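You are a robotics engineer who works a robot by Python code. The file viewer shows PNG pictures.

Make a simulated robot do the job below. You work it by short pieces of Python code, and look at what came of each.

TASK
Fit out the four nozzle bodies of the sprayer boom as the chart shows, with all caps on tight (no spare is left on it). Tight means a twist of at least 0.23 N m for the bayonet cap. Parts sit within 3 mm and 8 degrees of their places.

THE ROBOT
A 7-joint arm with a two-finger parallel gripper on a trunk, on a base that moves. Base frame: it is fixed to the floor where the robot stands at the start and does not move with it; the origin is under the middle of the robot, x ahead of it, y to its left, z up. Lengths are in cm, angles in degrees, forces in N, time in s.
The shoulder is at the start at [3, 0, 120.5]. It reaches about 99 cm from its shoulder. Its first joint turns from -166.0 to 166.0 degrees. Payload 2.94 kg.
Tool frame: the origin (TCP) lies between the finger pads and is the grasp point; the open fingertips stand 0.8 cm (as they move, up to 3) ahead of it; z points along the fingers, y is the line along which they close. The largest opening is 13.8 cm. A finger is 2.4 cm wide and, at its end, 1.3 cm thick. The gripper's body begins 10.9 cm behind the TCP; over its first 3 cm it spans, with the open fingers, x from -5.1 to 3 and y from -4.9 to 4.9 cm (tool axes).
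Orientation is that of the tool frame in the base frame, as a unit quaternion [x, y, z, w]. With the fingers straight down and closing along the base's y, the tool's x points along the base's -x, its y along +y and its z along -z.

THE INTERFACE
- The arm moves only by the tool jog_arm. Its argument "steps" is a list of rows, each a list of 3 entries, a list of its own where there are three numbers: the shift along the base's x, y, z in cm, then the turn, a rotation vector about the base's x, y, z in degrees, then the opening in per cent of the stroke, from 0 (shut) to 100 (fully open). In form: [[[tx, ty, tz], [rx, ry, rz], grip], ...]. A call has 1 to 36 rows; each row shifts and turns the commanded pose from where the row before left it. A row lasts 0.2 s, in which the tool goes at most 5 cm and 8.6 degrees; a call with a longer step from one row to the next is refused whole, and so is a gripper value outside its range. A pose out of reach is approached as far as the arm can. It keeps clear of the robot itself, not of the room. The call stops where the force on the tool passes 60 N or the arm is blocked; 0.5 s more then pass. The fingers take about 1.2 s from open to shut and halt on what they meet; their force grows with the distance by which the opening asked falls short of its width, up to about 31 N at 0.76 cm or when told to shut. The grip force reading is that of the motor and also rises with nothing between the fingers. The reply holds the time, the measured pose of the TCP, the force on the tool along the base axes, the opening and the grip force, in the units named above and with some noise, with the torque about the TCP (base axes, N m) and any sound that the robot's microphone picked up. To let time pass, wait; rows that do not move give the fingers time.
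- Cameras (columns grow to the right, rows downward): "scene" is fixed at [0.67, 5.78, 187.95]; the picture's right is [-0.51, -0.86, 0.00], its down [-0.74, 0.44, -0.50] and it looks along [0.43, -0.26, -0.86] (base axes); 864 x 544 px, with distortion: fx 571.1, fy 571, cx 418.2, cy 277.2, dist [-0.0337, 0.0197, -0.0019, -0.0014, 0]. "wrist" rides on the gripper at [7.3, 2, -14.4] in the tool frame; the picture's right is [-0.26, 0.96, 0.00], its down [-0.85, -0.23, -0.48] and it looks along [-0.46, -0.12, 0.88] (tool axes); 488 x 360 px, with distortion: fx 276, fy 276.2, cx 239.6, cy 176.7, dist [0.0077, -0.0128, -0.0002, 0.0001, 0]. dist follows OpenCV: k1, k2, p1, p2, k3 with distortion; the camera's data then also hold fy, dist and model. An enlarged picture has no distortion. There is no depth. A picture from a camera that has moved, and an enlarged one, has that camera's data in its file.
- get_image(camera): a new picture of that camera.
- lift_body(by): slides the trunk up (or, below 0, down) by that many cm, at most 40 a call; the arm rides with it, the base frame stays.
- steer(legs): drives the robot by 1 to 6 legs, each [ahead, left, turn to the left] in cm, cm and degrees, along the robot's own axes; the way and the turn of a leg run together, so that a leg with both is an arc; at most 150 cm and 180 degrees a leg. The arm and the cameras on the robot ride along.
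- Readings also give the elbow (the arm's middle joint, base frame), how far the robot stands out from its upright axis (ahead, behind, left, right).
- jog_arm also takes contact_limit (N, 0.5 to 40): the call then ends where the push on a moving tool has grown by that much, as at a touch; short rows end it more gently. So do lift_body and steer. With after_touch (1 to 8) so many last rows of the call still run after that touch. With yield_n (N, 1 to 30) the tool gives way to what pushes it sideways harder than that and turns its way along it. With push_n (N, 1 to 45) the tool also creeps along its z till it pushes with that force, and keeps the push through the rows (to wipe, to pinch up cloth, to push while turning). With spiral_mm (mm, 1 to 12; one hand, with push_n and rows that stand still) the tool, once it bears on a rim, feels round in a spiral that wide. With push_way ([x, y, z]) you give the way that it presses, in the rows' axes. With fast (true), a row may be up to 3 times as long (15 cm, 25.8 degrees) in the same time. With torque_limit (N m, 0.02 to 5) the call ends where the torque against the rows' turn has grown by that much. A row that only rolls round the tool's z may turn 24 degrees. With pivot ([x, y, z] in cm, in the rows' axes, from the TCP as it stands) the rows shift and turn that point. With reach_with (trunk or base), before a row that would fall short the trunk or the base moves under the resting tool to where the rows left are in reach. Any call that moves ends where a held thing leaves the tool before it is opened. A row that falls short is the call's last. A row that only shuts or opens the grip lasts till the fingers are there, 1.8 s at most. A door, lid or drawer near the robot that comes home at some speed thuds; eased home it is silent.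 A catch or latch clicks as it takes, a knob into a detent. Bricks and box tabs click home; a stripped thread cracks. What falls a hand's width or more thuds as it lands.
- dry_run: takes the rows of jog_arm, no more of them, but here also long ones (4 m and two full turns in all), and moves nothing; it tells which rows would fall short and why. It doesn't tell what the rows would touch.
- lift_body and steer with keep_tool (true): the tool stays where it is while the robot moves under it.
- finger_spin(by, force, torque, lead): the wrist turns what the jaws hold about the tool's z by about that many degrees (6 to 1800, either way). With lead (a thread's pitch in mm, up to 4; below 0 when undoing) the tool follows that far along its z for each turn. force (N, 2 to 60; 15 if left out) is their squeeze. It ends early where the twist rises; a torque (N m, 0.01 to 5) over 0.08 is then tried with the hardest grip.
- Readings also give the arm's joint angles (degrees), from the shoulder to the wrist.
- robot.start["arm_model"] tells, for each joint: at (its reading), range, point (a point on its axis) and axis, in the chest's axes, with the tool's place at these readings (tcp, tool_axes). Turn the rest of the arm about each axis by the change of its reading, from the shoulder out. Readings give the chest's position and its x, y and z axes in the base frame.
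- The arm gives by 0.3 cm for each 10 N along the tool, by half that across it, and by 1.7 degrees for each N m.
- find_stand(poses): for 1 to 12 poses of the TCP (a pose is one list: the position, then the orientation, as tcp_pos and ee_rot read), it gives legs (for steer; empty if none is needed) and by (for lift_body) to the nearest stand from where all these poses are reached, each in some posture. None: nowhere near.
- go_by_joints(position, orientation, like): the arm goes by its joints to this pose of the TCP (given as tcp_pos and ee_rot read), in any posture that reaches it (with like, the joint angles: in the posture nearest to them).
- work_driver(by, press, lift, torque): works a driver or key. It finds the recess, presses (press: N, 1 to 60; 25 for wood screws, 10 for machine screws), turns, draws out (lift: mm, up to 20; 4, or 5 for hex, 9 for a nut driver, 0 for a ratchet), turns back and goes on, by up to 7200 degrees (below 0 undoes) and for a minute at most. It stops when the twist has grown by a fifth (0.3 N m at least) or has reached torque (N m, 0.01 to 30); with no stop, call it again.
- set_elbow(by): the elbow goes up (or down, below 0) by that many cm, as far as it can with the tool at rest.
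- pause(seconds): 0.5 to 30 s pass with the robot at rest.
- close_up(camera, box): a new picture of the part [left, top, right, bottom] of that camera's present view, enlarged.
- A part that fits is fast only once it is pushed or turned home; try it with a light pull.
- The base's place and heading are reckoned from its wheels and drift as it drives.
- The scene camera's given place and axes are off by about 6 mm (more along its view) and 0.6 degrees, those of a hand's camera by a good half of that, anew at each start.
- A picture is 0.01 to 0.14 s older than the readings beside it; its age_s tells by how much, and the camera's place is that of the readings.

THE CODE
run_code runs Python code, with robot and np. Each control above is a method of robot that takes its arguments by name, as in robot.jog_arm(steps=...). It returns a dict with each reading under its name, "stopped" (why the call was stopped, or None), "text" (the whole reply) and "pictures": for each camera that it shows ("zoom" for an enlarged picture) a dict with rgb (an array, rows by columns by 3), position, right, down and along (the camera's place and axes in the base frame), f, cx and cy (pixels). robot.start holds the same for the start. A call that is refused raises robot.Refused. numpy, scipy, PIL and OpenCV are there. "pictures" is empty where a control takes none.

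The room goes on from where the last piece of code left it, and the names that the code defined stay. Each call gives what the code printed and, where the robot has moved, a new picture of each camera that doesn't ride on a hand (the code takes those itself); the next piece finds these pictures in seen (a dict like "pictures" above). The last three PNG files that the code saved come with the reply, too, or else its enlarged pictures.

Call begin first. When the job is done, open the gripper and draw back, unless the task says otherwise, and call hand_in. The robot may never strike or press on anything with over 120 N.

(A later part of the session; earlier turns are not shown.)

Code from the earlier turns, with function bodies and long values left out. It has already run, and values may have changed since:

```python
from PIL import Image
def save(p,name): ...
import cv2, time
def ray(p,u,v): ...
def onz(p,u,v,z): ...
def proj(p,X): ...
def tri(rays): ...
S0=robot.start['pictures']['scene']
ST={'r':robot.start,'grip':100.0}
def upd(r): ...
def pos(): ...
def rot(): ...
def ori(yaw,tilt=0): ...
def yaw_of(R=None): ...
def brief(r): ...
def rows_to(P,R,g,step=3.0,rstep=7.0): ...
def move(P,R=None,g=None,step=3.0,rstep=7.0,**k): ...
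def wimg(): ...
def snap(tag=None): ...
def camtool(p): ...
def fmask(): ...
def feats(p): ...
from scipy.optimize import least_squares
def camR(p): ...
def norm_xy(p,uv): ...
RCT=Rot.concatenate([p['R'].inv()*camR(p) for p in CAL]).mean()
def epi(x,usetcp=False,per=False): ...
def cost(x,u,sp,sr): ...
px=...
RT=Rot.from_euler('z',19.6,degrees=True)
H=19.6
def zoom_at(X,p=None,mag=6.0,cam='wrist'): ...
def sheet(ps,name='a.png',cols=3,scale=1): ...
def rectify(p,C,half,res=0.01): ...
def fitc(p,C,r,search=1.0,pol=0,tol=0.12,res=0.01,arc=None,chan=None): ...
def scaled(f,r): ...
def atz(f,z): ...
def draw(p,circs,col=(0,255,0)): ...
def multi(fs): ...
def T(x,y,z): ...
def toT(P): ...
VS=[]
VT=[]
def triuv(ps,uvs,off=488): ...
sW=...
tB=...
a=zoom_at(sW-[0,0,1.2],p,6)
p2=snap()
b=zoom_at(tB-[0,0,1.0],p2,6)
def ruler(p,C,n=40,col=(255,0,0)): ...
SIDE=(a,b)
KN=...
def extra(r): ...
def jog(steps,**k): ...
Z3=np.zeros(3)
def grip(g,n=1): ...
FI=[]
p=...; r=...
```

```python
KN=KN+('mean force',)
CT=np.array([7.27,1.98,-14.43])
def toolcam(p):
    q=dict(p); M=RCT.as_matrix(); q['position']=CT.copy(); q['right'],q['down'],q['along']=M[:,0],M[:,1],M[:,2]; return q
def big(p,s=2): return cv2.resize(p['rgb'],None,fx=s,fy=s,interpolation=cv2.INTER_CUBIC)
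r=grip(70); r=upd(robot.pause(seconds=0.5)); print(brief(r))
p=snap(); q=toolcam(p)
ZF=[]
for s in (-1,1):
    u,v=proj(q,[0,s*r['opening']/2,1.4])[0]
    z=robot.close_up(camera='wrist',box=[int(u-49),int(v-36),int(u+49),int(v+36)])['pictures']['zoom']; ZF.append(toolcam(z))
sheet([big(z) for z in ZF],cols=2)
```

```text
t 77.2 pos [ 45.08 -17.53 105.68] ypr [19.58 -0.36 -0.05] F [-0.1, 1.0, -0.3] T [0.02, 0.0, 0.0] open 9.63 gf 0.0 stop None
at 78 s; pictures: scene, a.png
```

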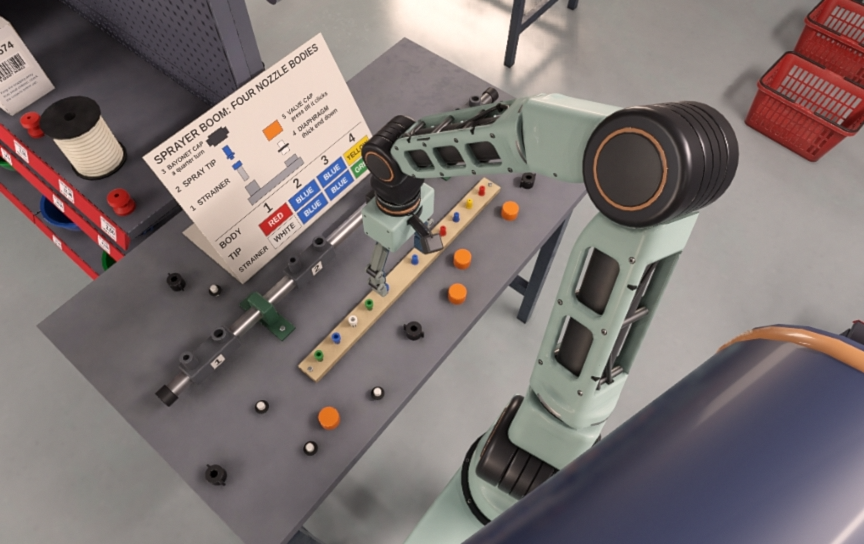

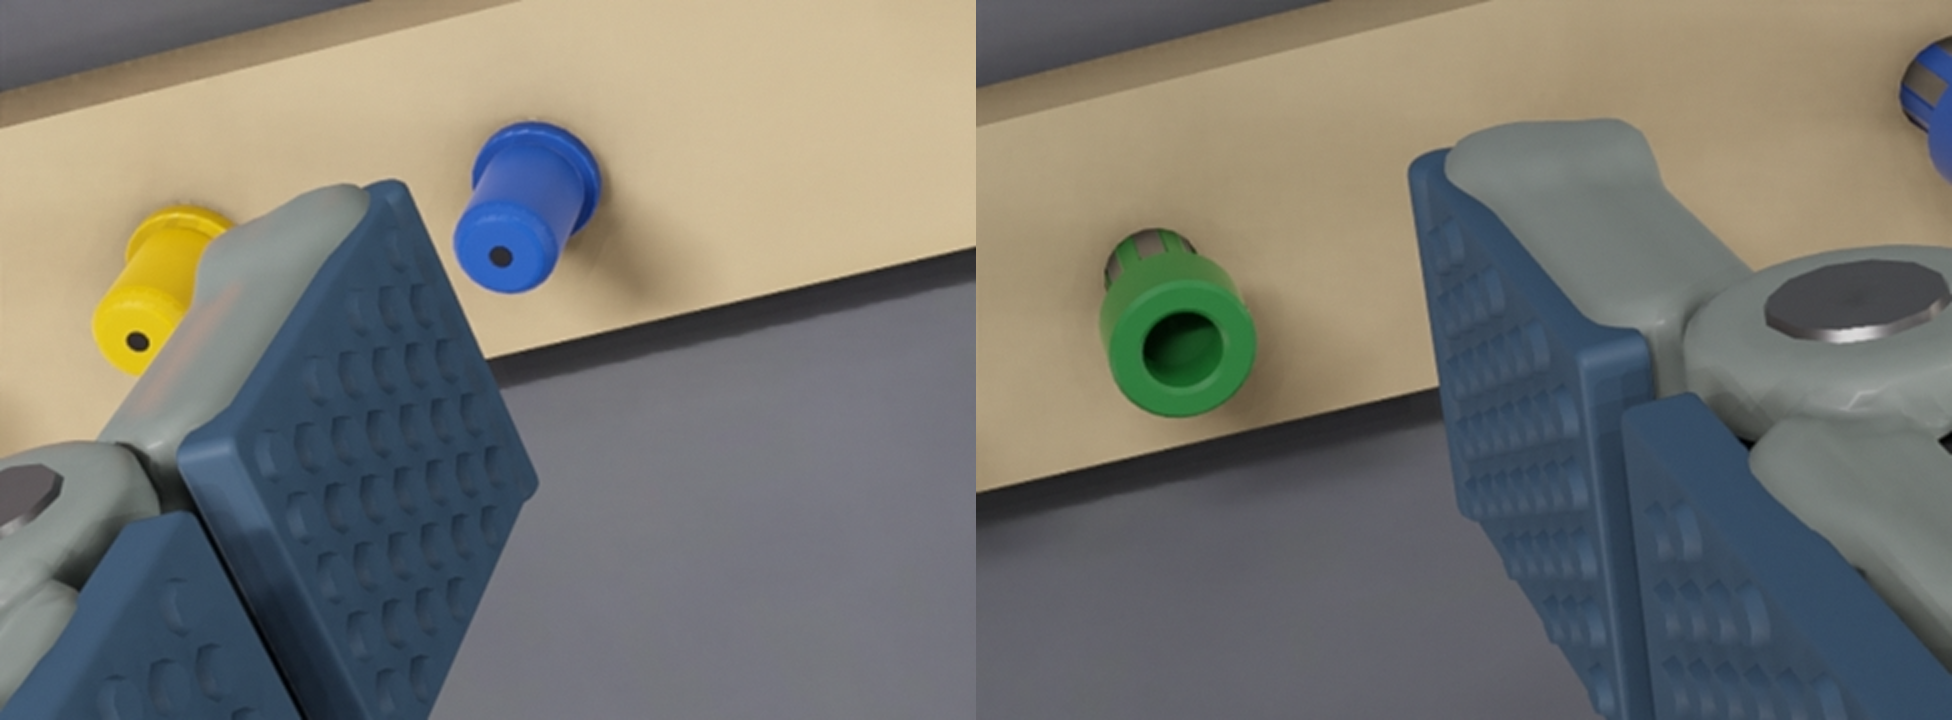

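```python
def pair(pa,a,pb,b,w):
    oa,wa=ray(pa,*a); ob,wb=ray(pb,*b)
    return tri([(oa+[0,w/2,0],wa),(ob-[0,w/2,0],wb)])
for nm,a,b in [('tip near',(403,183),(434,168)),('tip far',(538,485),(486,515)),('base near',(232,440),(604,355))]:
    print(nm,pair(ZF[0],np.array(a)/2,ZF[1],np.array(b)/2,9.63+0.1))
for (p,z),a,b in zip(FI[:3],[(98,167),(631-488,155),(1158-976,147)],[(349,101),(790-488,112),(1237-976,124)]):
    print(z['open'],pair(toolcam(z),a,toolcam(z),b,z['open']+0.1))
r=grip(0)
gap=(np.array([49.6,-16.35,0])+np.array([52.7,-24.9,0]))/2
r=move([gap[0],gap[1],96.5],ori(H)); print(brief(r))
r=jog([[[0,0,-0.1],Z3,0]]*0+[[[0,0,-0.25],Z3,0]]*20,contact_limit=2.5); print(brief(r))
r=upd(robot.pause(seconds=0.7)); print(r['text'])
p=snap(); print(p['position']-camR(p).apply(RCT.inv().apply(CT)))
r=move(pos()+[0,0,5],ori(H))
```

```text
tip near (array([ 1.249, -0.17 ,  1.751]), [np.float64(0.027855148118974046), np.float64(0.027855148118974396)])
tip far (array([-1.133, -0.184,  1.753]), [np.float64(0.0317163476801862), np.float64(0.03171634768018351)])
base near (array([ 1.414, -0.104, -1.808]), [np.float64(0.01784077721611318), np.float64(0.017840777216112966)])
5.49 (array([ 1.258, -0.152,  2.278]), [np.float64(0.014241989070994379), np.float64(0.014241989070992306)])
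3.48 (array([ 1.217, -0.156,  2.437]), [np.float64(0.02124236238597883), np.float64(0.02124236238598015)])
1.66 (array([ 1.286, -0.135,  2.141]), [np.float64(0.027279103279817547), np.float64(0.0272791032798202)])
t 80.2 pos [ 51.42 -20.54  96.41] ypr [19.7   0.06  0.34] F [-0.5, 0.3, 0.0] T [0.01, 0.01, 0.0] open 0.00 gf 23.8 stop None
  NOTE: ["stopped in row 20: the force on the tool changed by as much as was asked; the commanded pose now lies on the row's line, as far along as the tool got"]
t 84.7 pos [ 51.4  -20.51  91.98] ypr [19.7  0.  -0. ] F [0.0, 0.2, 1.2] T [-0.02, 0.01, 0.05] open 0.00 gf 24.6 stop stopped in row 20: the force on the tool changed by as much as was asked; the commanded pose now lies on the row's line, as far along as the tool got
time_s: 85.4
tcp_pos: [51.43, -20.68, 91.99]
ee_rot: [-0.171, 0.985, 0.0, 0.0]
contact_force: [-0.3, -0.1, 0.3]
mean force: [-0.05, 0.01, -0.01]
wrist_torque: [-0.03, 0.02, -0.02]
opening: 0.0
grip_force: 24.9
joint angles: [65.0, 46.4, 45.0, 112.5, -49.1, 42.5, 10.2]
elbow: [28.27, -31.23, 143.16]
trunk travel left (down, up): [-42.5, 2.9]
robot x, y, heading: [4.22, -13.88, 19.9]
stands out: [47.4, 28.3, 28.3, 30.8]
chest position: [3.97, -14.22, 120.45]
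chest axes: [[0.9411, 0.3382, 0.0], [-0.3382, 0.9411, 0.0], [0.0, 0.0, 1.0]]
[ 51.318 -20.591  91.915]
at 87 s; pictures: scene
```

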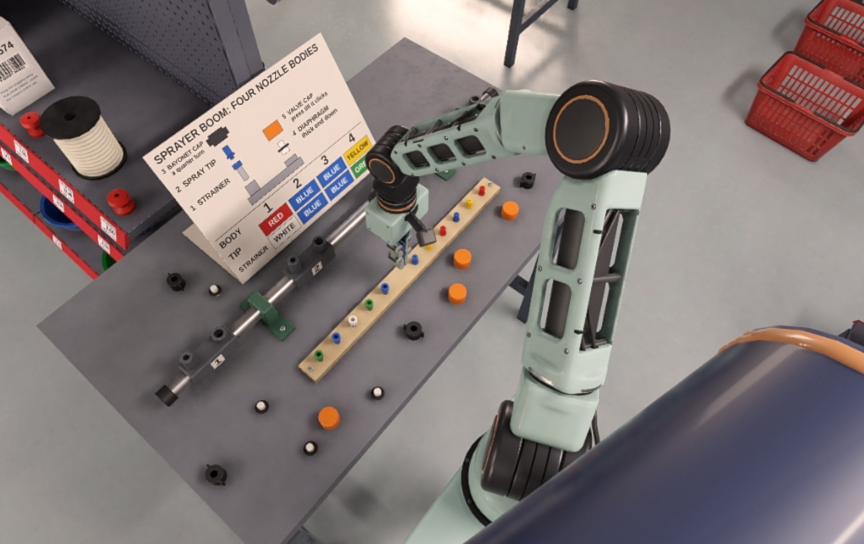

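```python
G=np.array([0.06,-0.16,1.9]); TIP=2.27
def tfc(p):
    Rt=camR(p)*RCT.inv(); return np.array(p['position'])-Rt.apply(CT),Rt
def t2w(p,x): 
    P,Rt=tfc(p); return P+Rt.apply(x)
def w2t(p,X):
    P,Rt=tfc(p); return Rt.inv().apply(np.array(X)-P)
def rel(d,rv=Z3,g=None,step=1.0,hold=0,**k):
    if g is not None: ST['grip']=g
    d=np.array(d,float); rv=np.array(rv,float)
    n=int(max(1,np.ceil(np.linalg.norm(d)/step),np.ceil(np.linalg.norm(rv)/7)))
    return jog([[d/n,rv/n,ST['grip']]]*n+[[Z3,Z3,ST['grip']]]*hold,**k)
def wait(s=0.5): return upd(robot.pause(seconds=s))
def look(X,r,search=0.5,mag=6,**k):
    z=zoom_at(X,None,mag); f=fitc(z,X,r,search,**k); return z,f
def servo(X,r,Gt,tol=0.03,n=4,search=0.6,mag=6,verbose=True,**k):
    X=np.array(X,float)
    for i in range(n):
        wait(); z,f=look(X,r,search if i==0 else 0.4,mag,**k)
        if f['score']<0.5 or f['inl']<0.4:
            print('  poor fit',f); return None,z,f
        X=f['C']; d=X-t2w(z,Gt)
        if verbose: print('  X',X,'r %.3f sc %.2f inl %.2f'%(f['r'],f['score'],f['inl']),'d',d)
        if np.hypot(*d[:2])<tol: break
        rel([d[0],d[1],0])
    return X,z,f
sW=np.array([46.66,-7.87,92.38])
r=move([sW[0],sW[1],98],ori(H),g=24); r=move([sW[0],sW[1],sW[2]+TIP+1.0],ori(H)); print(brief(r))
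X,z,f=servo(sW,0.424,G,pol=1,tol=0.02)
sheet([draw(z,[(f['C'],f['r'])]),wimg()],cols=2)
```

```text
t 89.1 pos [46.74 -7.85 95.53] ypr [19.7  -0.02 -0.11] F [0.2, -0.3, -0.6] T [0.0, -0.06, 0.02] open 3.28 gf 0.1 stop None
  poor fit {'C': array([46.561, -7.871, 92.38 ]), 'r': np.float64(0.3539610606405722), 'score': 0.8474884033203125, 'inl': 0.36666666666666664, 'cam': array([ 39.25,  -8.41, 109.94])}
at 90 s; pictures: scene, a.png
```

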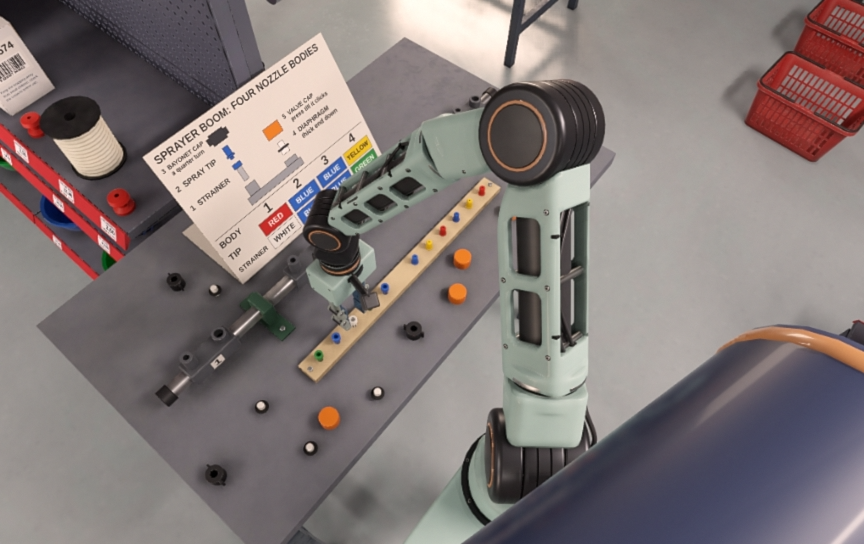

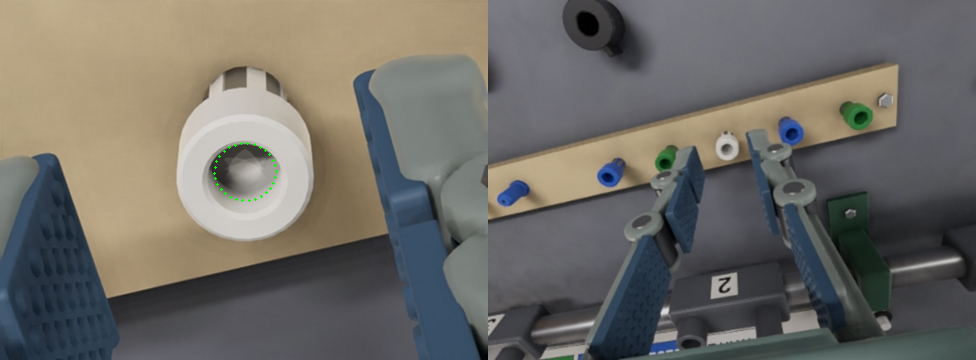

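```python
def prj(p,X):
    c=(X-np.array(p['position']))@camR(p).as_matrix()
    return np.stack([p['f']*c[...,0]/c[...,2]+p['cx'],p.get('fy',p['f'])*c[...,1]/c[...,2]+p['cy']],-1)
def mpts(p,X,model):
    v=X-np.array(p['position']); a0=np.arctan2(v[1],v[0]); P=[];N=[];S=[];ID=[]
    for i,(r,dz,a,b,pol) in enumerate(model):
        th=a0+np.radians(np.arange(a,b,4.0)); e=np.stack([np.cos(th),np.sin(th),0*th],1); t=np.stack([-np.sin(th),np.cos(th),0*th],1)
        o=r*e+[0,0,dz]; u=prj(p,X+o); tt=prj(p,X+o+0.001*t)-u; ee=prj(p,X+o+0.001*e)-u
        n=np.stack([tt[:,1],-tt[:,0]],1); n/=np.linalg.norm(n,axis=1)[:,None]; n*=np.sign((n*ee).sum(1))[:,None]
        P.append(o);N.append(n);S.append(np.full(len(th),pol));ID.append(np.full(len(th),i))
    return np.vstack(P),np.vstack(N),np.concatenate(S),np.concatenate(ID)
def fitm(p,X,model,search=0.6,freez=False,sat=5.0,sig=1.3):
    X=np.array(X,float); im=np.sqrt(p['rgb'].astype(np.float32))*16
    sm=cv2.GaussianBlur(im,(0,0),sig); gx=np.gradient(sm,axis=1); gy=np.gradient(sm,axis=0)
    O,N,S,ID=mpts(p,X,model)
    def resp(uv,N,S,interp=cv2.INTER_LINEAR):
        u=uv[...,0].astype(np.float32); v=uv[...,1].astype(np.float32)
        a=cv2.remap(gx,u,v,interp,borderMode=cv2.BORDER_CONSTANT); b=cv2.remap(gy,u,v,interp,borderMode=cv2.BORDER_CONSTANT)
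        gn=a*N[...,0,None]+b*N[...,1,None]; gt=-a*N[...,1,None]+b*N[...,0,None]
        m=np.sqrt((gn**2).mean(-1)); t=np.sqrt((gt**2).mean(-1))
        return np.where(S==0,m,gn.mean(-1)*S),t
    g=np.arange(-search,search+1e-6,max(0.015,search/60)); cand=np.array([(a,b,0) for a in g for b in g if a*a+b*b<=search**2+1e-9])
    m,t=resp(prj(p,X+cand[:,None]+O[None]),N[None],S[None])
    sc=np.tanh(np.maximum(m-t,0)/sat).mean(1); j=np.argmax(sc); X=X+cand[j]
    O,N,S,ID=mpts(p,X,model)
    for w in (4,3,2.5):
        ts=np.arange(-w,w+.01,0.125); uv=prj(p,X+O)
        m,t=resp(uv[:,None]+ts[None,:,None]*N[:,None],N[:,None],S[:,None],cv2.INTER_CUBIC)
        k=np.argmax(m,1); ar=np.arange(len(k)); good=(k>0)&(k<len(ts)-1)&(m[ar,k]>0.8)&(m[ar,k]>1.5*t[ar,k])
        E=uv+ts[k][:,None]*N; wt=np.sqrt(np.tanh(np.maximum(m[ar,k],0)/3))
        def res(q):
            Y=q if freez else np.r_[q,X[2]]
            return (((E-prj(p,Y+O))*N).sum(1)*wt)[good]
        if good.sum()<10: return dict(C=X,score=0,inl=0,off=[],model=model,cam=np.array(p['position']))
        s=least_squares(res,X if freez else X[:2],loss='cauchy',f_scale=0.8); X=s.x if freez else np.r_[s.x,X[2]]
    e=((E-prj(p,X+O))*N).sum(1); ppc=p['f']/np.linalg.norm(X-p['position'])
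    off=[(round(float(np.median(e[good&(ID==i)]))/ppc,3) if (good&(ID==i)).sum()>2 else None,round(float((good&(np.abs(e)<1.5))[ID==i].mean()),2)) for i in range(len(model))]
    return dict(C=X,score=float(sc[j]),inl=float((good&(np.abs(e)<1.5)).mean()),off=off,model=model,cam=np.array(p['position']))
def drawm(p,fs,s=2):
    im=np.ascontiguousarray(big(p,s))
    for f in (fs if isinstance(fs,list) else [fs]):
        O,N,S,ID=mpts(p,f['C'],f['model'])
        for u,v in (prj(p,f['C']+O)[::2]+0.5)*s-0.5:
            cv2.circle(im,(int(round(u)),int(round(v))),1,(255,0,255),-1)
    return im
M_STR=[(0.425,0,0,360,1),(0.77,-0.03,-80,80,0),(0.79,-1.0,115,245,0)]
f=fitm(z,sW,M_STR); print(f)
for p in VS[:3]: print(fitm(p,sW,M_STR)['off'],fitm(p,[48.12,-12.1,92.38],M_STR)['off'],fitm(p,[45.21,-3.64,92.38],M_STR)['off'])
fs=fitm(SIDE[0],sW,M_STR,0.8); print(fs)
sheet([drawm(z,f),drawm(SIDE[0],dict(fs,model=M_STR+[(0.5,-2.6,100,260,0)]))],cols=2)
```

```text
{'C': array([46.662, -7.868, 92.38 ]), 'score': 0.6868436375059794, 'inl': 0.6319018404907976, 'off': [(np.float64(-0.001), 0.62), (np.float64(0.016), 0.65), (np.float64(-0.013), 0.64)], 'model': [(0.425, 0, 0, 360, 1), (0.77, -0.03, -80, 80, 0), (0.79, -1.0, 115, 245, 0)], 'cam': array([ 39.25,  -8.41, 109.94])}
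[(np.float64(-0.007), 1.0), (np.float64(0.014), 1.0), (np.float64(-0.017), 0.88)] [(np.float64(0.003), 1.0), (np.float64(0.018), 1.0), (np.float64(-0.032), 0.39)] [(np.float64(-0.004), 1.0), (np.float64(0.017), 1.0), (np.float64(-0.013), 0.79)]
[(np.float64(-0.009), 1.0), (np.float64(0.018), 1.0), (np.float64(-0.009), 1.0)] [(np.float64(-0.0), 1.0), (np.float64(0.022), 1.0), (np.float64(-0.013), 0.33)] [(np.float64(-0.004), 1.0), (np.float64(0.021), 1.0), (np.float64(0.005), 0.64)]
[(np.float64(0.0), 1.0), (np.float64(0.038), 1.0), (np.float64(-0.042), 0.55)] [(np.float64(-0.007), 1.0), (np.float64(0.023), 1.0), (np.float64(-0.065), 0.0)] [(np.float64(-0.004), 1.0), (np.float64(0.038), 1.0), (np.float64(-0.057), 0.03)]
{'C': array([46.315, -8.15 , 92.38 ]), 'score': 0.5207490075575156, 'inl': 0.37423312883435583, 'off': [(np.float64(0.002), 0.63), (np.float64(0.034), 0.0), (np.float64(0.003), 0.12)], 'model': [(0.425, 0, 0, 360, 1), (0.77, -0.03, -80, 80, 0), (0.79, -1.0, 115, 245, 0)], 'cam': array([ 30.39, -19.52, 108.29])}
at 90 s; pictures: a.png
```

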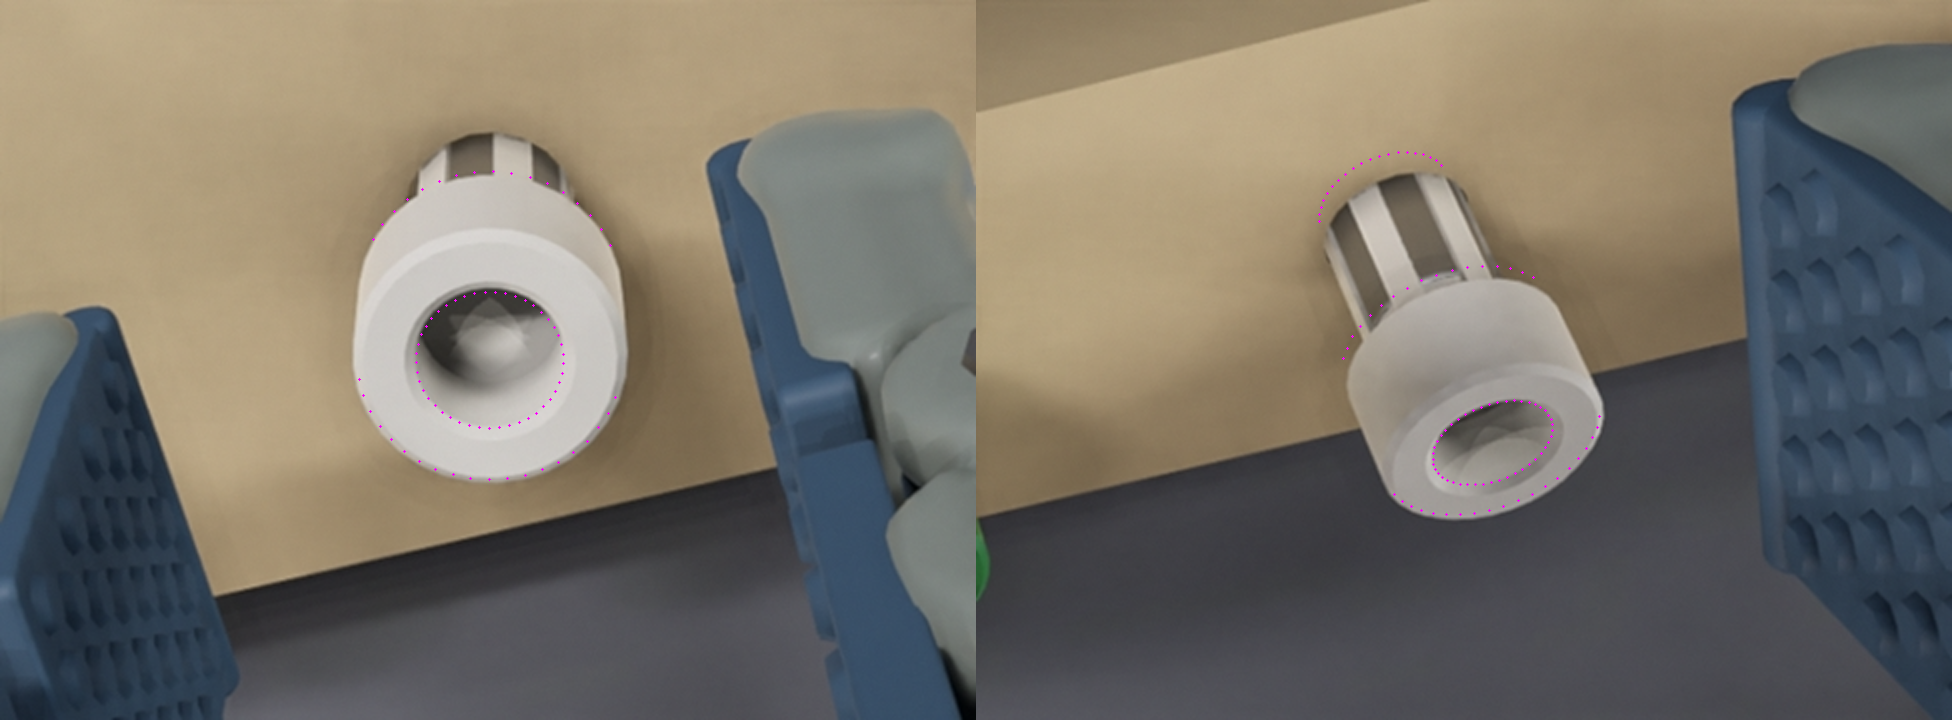

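```python
M_STR=[(0.422,-0.01,0,360,1),(0.785,-0.03,-80,80,0),(0.785,-0.97,115,245,0)]
def look(X,model,search=0.5,mag=6,**k):
    z=zoom_at(X,None,mag); f=fitm(z,X,model,search,**k); return z,f
def servo(X,model,Gt,tol=0.025,n=4,search=0.6,mag=6,minsc=0.4,**k):
    X=np.array(X,float)
    for i in range(n):
        wait(); z,f=look(X,model,search if i==0 else 0.4,mag,**k)
        if f['score']<minsc or f['inl']<0.35:
            print('  poor fit',f['score'],f['inl'],f['off']); return None,z,f
        X=f['C']; d=X-t2w(z,Gt)
        print('  X',X,'sc %.2f inl %.2f'%(f['score'],f['inl']),'d',d)
        if np.hypot(*d[:2])<tol or i==n-1: break
        rel([d[0],d[1],0])
    f['d']=d
    return X,z,f
for d in [(0,0,0),(0.05,0,0),(0.05,0,0),(-0.05,0,0),(-0.05,0,0),(0,0.05,0),(0,-0.05,0),(0,0,1),(0,0,-1)]:
    rel(d); wait(); z,f=look(sW,M_STR); print(d,f['C'],f['C']-t2w(z,G),tfc(z)[0],pos())
X,z,f=servo(sW,M_STR,G)
```

```text
(0, 0, 0) [46.66  -7.873 92.38 ] [-0.11   0.111 -1.235] [46.771 -7.812 95.515] [46.76 -7.84 95.54]
(0.05, 0, 0) [46.662 -7.871 92.38 ] [-0.108  0.113 -1.235] [46.771 -7.812 95.515] [46.76 -7.85 95.54]
(0.05, 0, 0) [46.615 -7.982 92.38 ] [-0.22   0.076 -1.287] [46.836 -7.886 95.567] [46.93 -7.78 95.52]
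(-0.05, 0, 0) [46.611 -7.914 92.38 ] [-0.242  0.077 -1.346] [46.854 -7.819 95.626] [46.9  -7.94 95.72]
(-0.05, 0, 0) [46.757 -7.92  92.38 ] [-0.048  0.113 -1.363] [46.807 -7.861 95.643] [46.81 -7.93 95.44]
(0, 0.05, 0) [46.697 -7.947 92.38 ] [-0.146  0.03  -1.253] [46.848 -7.807 95.533] [46.72 -7.83 95.51]
(0, -0.05, 0) [46.723 -7.946 92.38 ] [-0.142  0.031 -1.357] [46.863 -7.806 95.637] [46.88 -7.8  95.72]
(0, 0, 1) [46.651 -8.064 92.38 ] [-0.026  0.06  -2.313] [46.679 -7.951 96.593] [46.76 -7.8  96.67]
(0, 0, -1) [46.865 -7.97  92.38 ] [ 0.004  0.101 -1.465] [46.862 -7.901 95.745] [46.75 -7.78 95.56]
  X [46.866 -7.98  92.38 ] sc 0.70 inl 0.71 d [ 0.006  0.103 -1.465]
  X [46.824 -7.926 92.38 ] sc 0.69 inl 0.75 d [-0.078 -0.035 -1.471]
  X [46.761 -7.856 92.38 ] sc 0.71 inl 0.76 d [-0.067  0.053 -1.369]
  X [46.667 -7.938 92.38 ] sc 0.71 inl 0.75 d [ 0.033 -0.002 -1.421]
at 102 s; pictures: scene, 219_zoom.png, 223_zoom.png, 227_zoom.png
```

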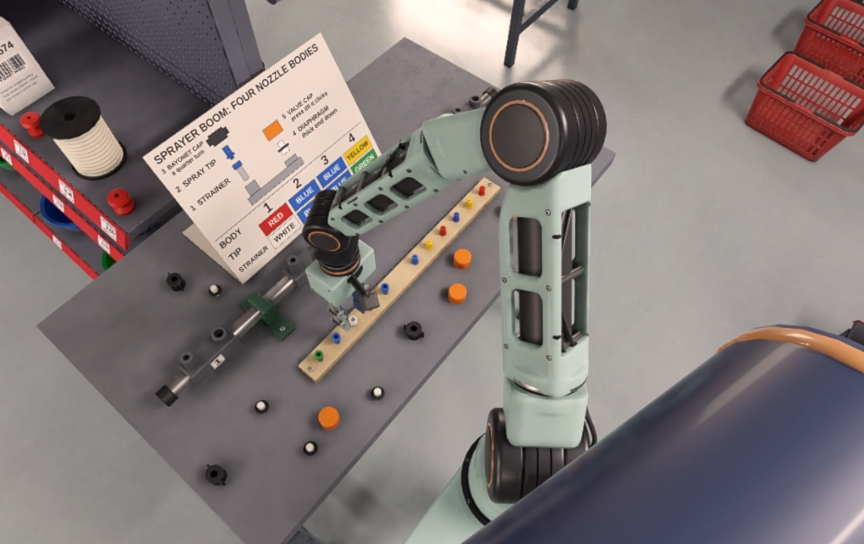

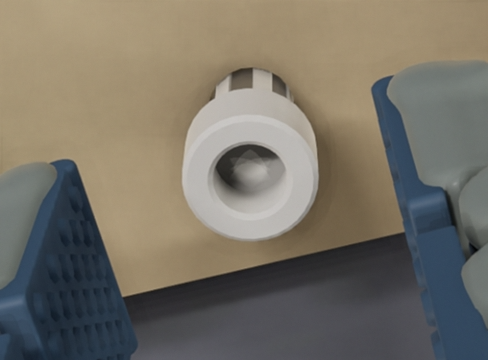

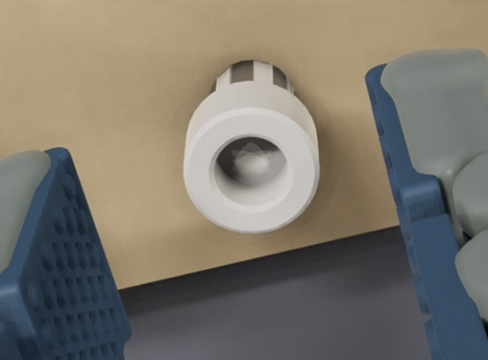

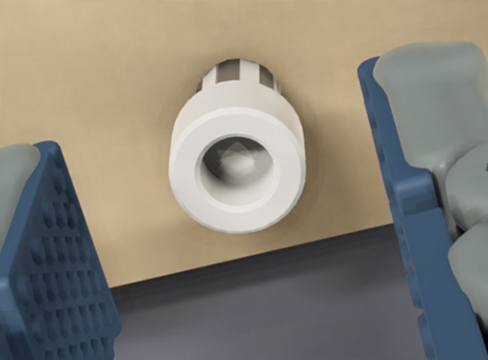

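```python
def zest(z): return 0.6*tfc(z)[0][2]+0.4*z['tcp'][2]
rel([0,0,(92.38-0.85+TIP)-zest(z)],step=0.6)
X,z,f=servo(X,M_STR,G,tol=0.05,n=3); z0=z; print(brief(ST['r']))
r=grip(16); r=grip(7); wait(); print(brief(ST['r']))
z,f=look(X,M_STR); print(f['C'],f['score'],f['off'],w2t(z,f['C']))
sheet([drawm(z0,fitm(z0,X,M_STR)),drawm(z,f)],cols=2)
```

```text
X [46.642 -8.013 92.38 ] sc 0.70 inl 0.76 d [0.012 0.006 0.551]
t 103.2 pos [46.68 -7.95 93.79] ypr [19.7  -0.02 -0.11] F [0.0, -0.4, 0.0] T [0.0, -0.02, -0.03] open 3.28 gf 0.1 stop None
t 105.4 pos [46.68 -7.95 93.79] ypr [19.7  -0.02 -0.11] F [-0.1, -0.4, 0.5] T [-0.04, -0.01, -0.01] open 1.59 gf 18.5 stop None
[46.626 -7.996 92.38 ] 0.5099832853849694 [(np.float64(0.005), 0.57), (np.float64(0.008), 0.42), (np.float64(-0.011), 0.18)] [ 0.066 -0.135  1.349]
at 105 s; pictures: scene, a.png
```

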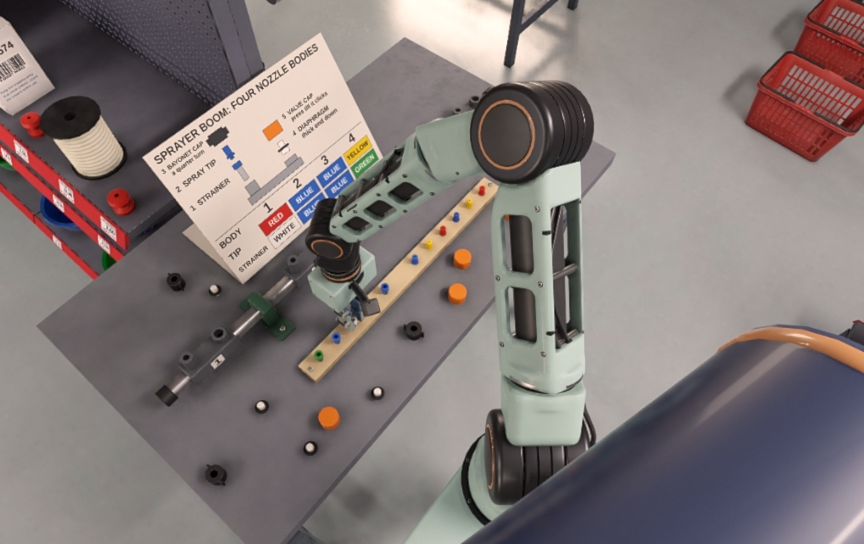

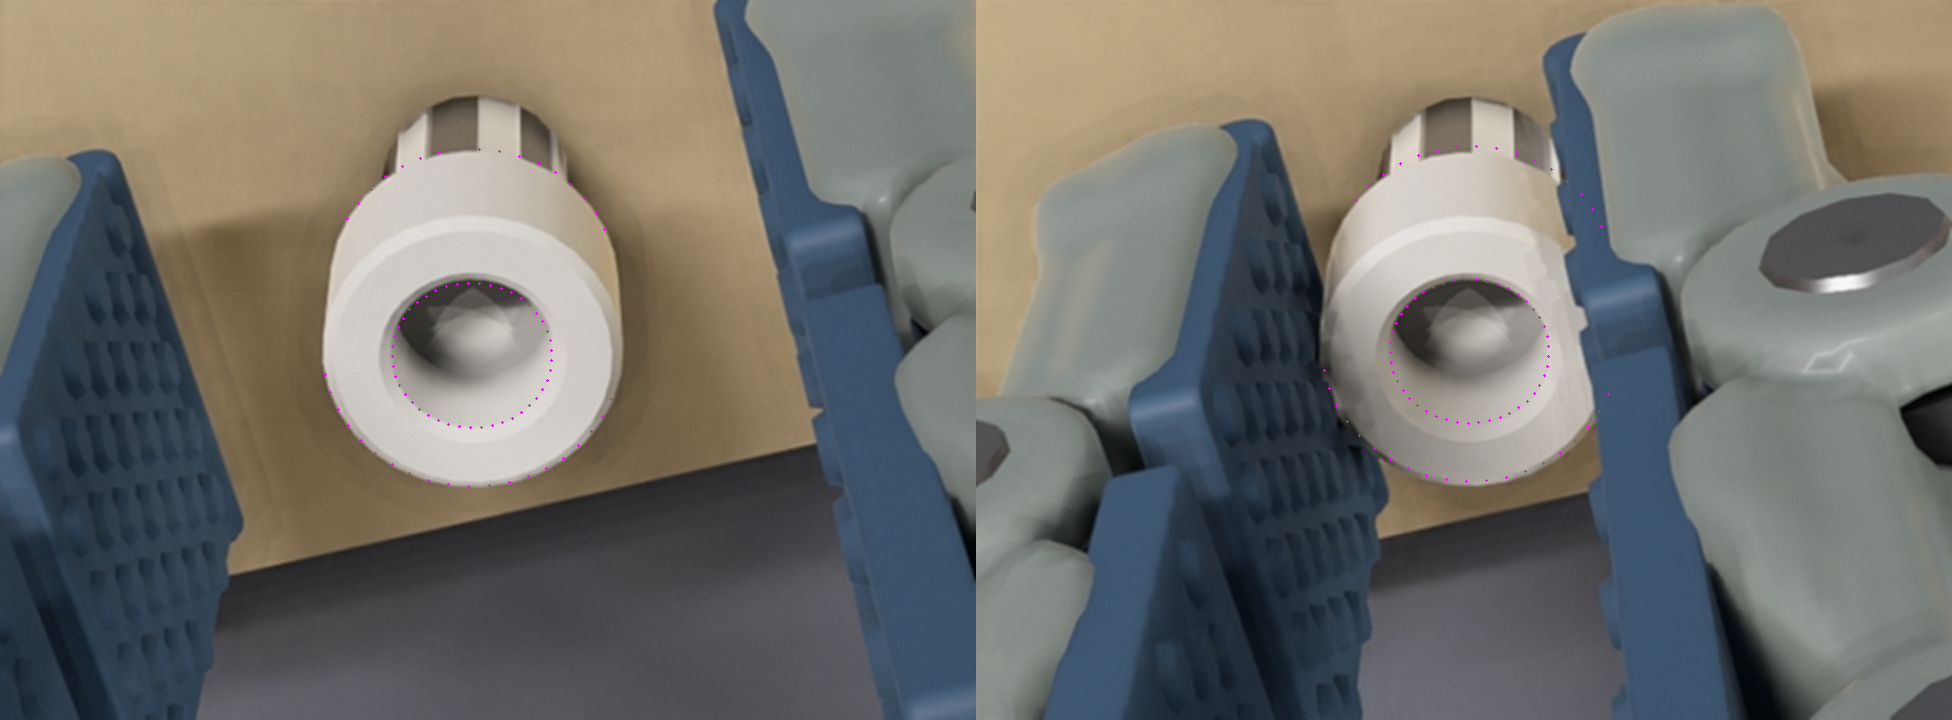

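```python
HT=w2t(z,f['C'])
r=rel([0,0,1.0],step=0.25); print(brief(r))
r=rel([0,0,3.5],step=0.5); print(brief(r)); wait()
def inhand(HT,model,dz=-0.8,search=0.3,mag=6):
    p=wimg(); X=t2w(p,HT); z=zoom_at(X+[0,0,dz],p,mag); X=t2w(z,HT); f=fitm(z,X,model,search); return z,f,w2t(z,f['C'])
z,f,h=inhand(HT,M_STR); print(h,f['score'],f['off'])
zs=zoom_at(pos()-[0,0,2.5],seen['scene'],6,'scene')
Image.fromarray(np.hstack([drawm(z,dict(f,model=M_STR+[(0.53,-3,100,260,0),(0.53,-3.5,100,260,0),(0.53,-4,100,260,0)])),cv2.resize(zs['rgb'],(1143,720))])).save('a.png')
```

```text
t 106.7 pos [46.78 -7.71 94.78] ypr [19.7  -0.02 -0.11] F [0.7, -0.6, 0.7] T [-0.01, 0.0, 0.02] open 1.59 gf 18.2 stop None
t 108.4 pos [46.51 -7.76 98.32] ypr [19.7  -0.02 -0.11] F [-0.3, 0.3, -0.1] T [-0.02, -0.05, 0.02] open 1.59 gf 18.5 stop None
[ 0.051 -0.146  1.349] 0.5226102964977623 [(np.float64(0.005), 0.79), (np.float64(-0.003), 0.28), (np.float64(-0.015), 0.27)]
at 109 s; pictures: scene
```

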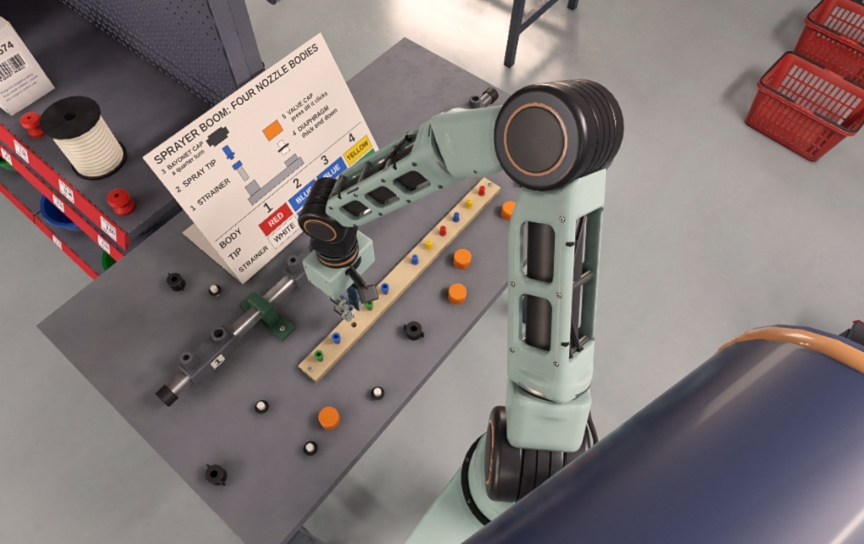

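View /workdir/runs/start0/a.png

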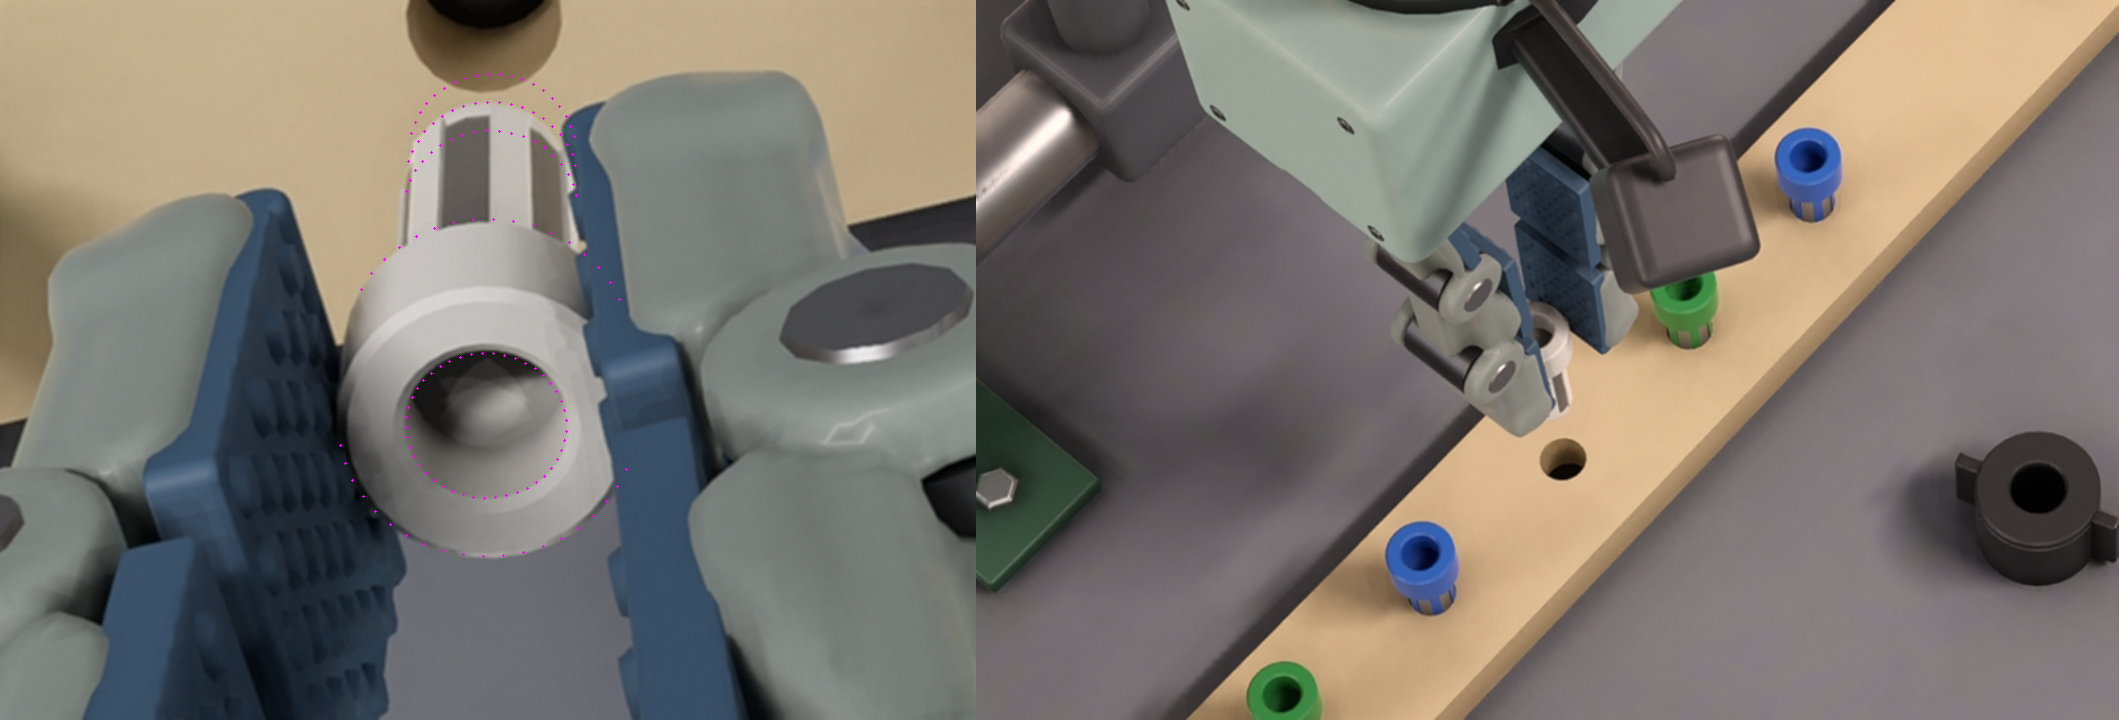

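```python
ZN=98.13; ZV=96.72
N2=np.array([60.45,-3.43,ZN]); V2=np.array([62.57,-9.6,ZV])
offs=N2-onz(S0,293,260,ZN); print(offs, V2-onz(S0,320,241,ZV))
SN={i:onz(S0,*px['N%d'%i][:2],ZN)+offs for i in (1,2,3,4)}; SV={i:onz(S0,*px['V%d'%i][:2],ZV)+offs for i in (1,2,3,4)}
for i in SN: print(i,toT(SN[i]),toT(SV[i]))
M_N=[(0.52,0,0,360,1),(1.08,-0.02,-90,90,0)]
M_Nh=[(0.52,0,100,260,1)]
r=move([pos()[0],pos()[1],108],ori(H)); r=move([SN[1][0],SN[1][1],108],ori(H)); print(brief(r),r['joint angles']); wait()
z,f=look(SN[1],M_N,1.2,mag=5); print(f['C'],f['score'],f['off'])
sheet([drawm(z,f),big(wimg())],cols=2)
```

```text
[-0.082 -0.354  0.   ] [-0.16 -0.13  0.  ]
1 [55.894  1.588 98.13 ] [55.96  -4.974 96.72 ]
2 [ 55.797 -23.509  98.13 ] [ 55.722 -30.27   96.72 ]
3 [ 55.274 -47.907  98.13 ] [ 55.386 -54.866  96.72 ]
4 [ 55.946 -73.639  98.13 ] [ 55.762 -80.241  96.72 ]
t 112.5 pos [ 52.15  20.09 107.75] ypr [19.58  0.   -0.  ] F [-0.5, 0.9, -0.3] T [0.01, 0.0, 0.0] open 1.59 gf 18.1 stop None [15.8, 45.9, 53.1, 82.2, -37.6, 70.5, 41.5]
[52.211 20.311 98.13 ] 0.8804500099168973 [(np.float64(0.005), 1.0), (np.float64(-0.025), 0.64)]
at 113 s; pictures: scene, a.png
```

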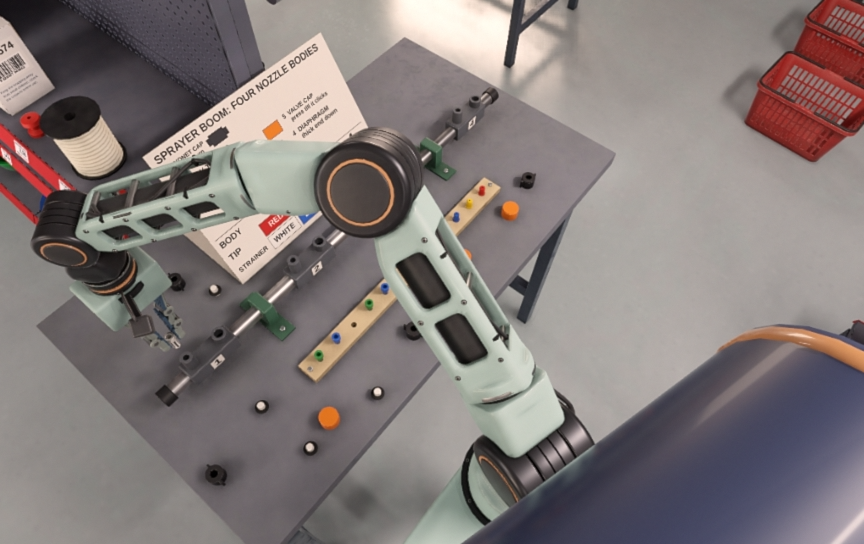

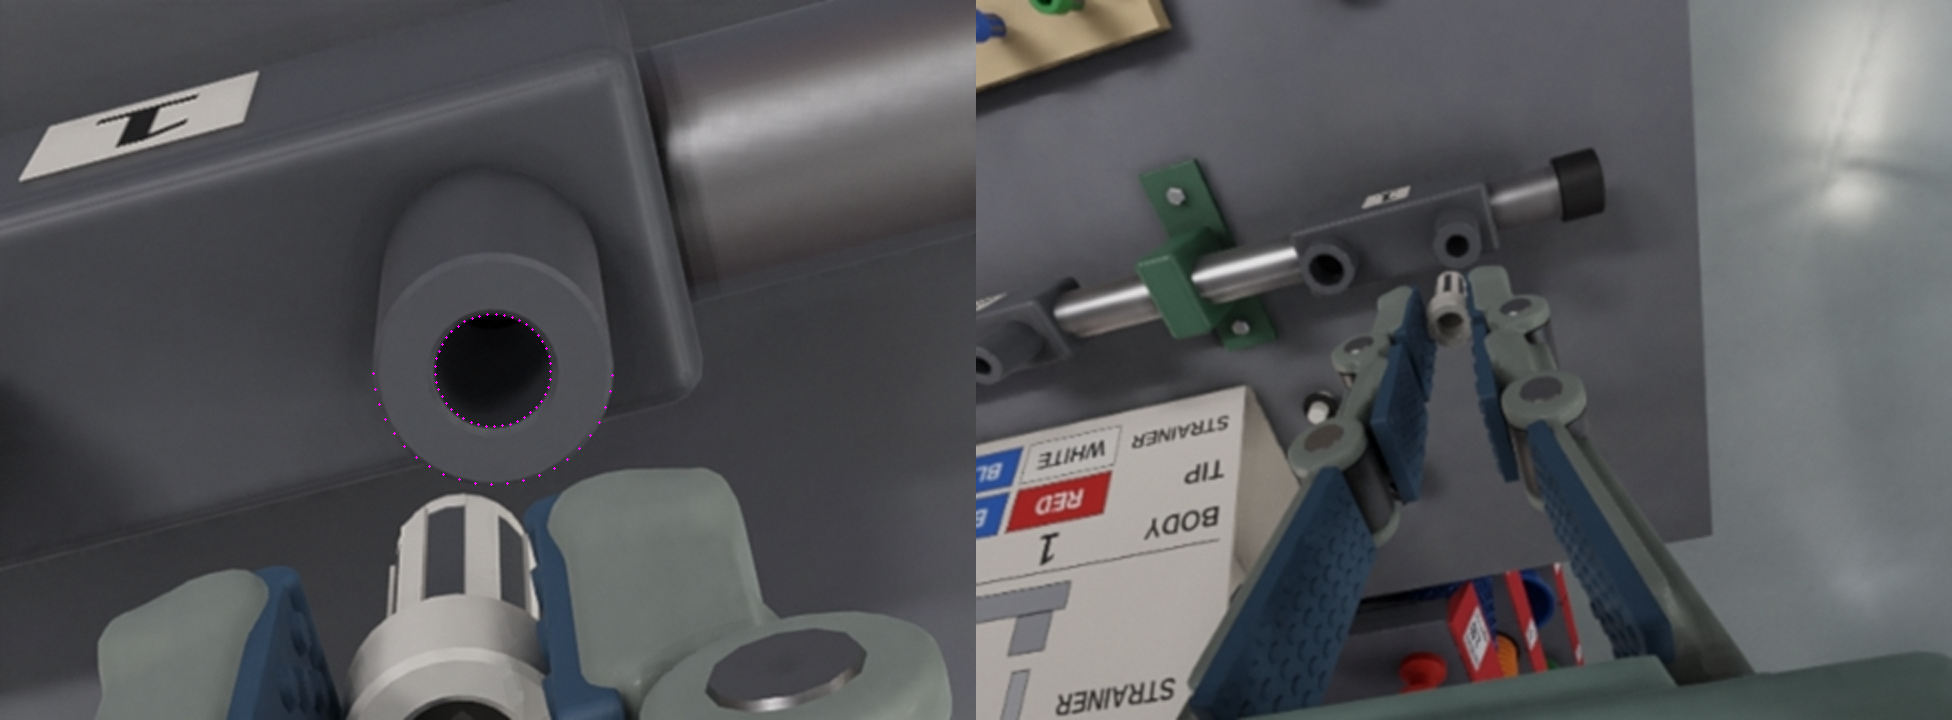

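```python
M_N=[(0.523,0,0,360,1)]
M_Nh=[(0.523,0,90,270,1)]
Gt=np.array([0.055,-0.14,4.95])
X=f['C']; d=X-t2w(z,Gt); rel([d[0],d[1],d[2]+1.6],step=0.8)
X,z,f=servo(X,M_Nh,Gt,tol=0.035,n=5); z1=z; f1=f
rel([0,0,f['d'][2]+0.5],step=0.3); wait()
z,f=look(X,[(0.523,0,125,235,1)],0.2); print(f['C']-t2w(z,Gt),f['score'],brief(ST['r']))
sheet([drawm(z1,f1),drawm(z,f)],cols=2)
```

```text
X [52.2   20.354 98.13 ] sc 0.98 inl 1.00 d [-0.021  0.003 -1.683]
[ 0.006 -0.018 -0.466] 0.9540395395238882 t 116.3 pos [ 52.13  20.33 103.5 ] ypr [19.7  -0.09  0.13] F [-0.2, -0.1, 0.6] T [0.0, 0.0, 0.01] open 1.59 gf 18.3 stop None
at 116 s; pictures: scene, a.png
```

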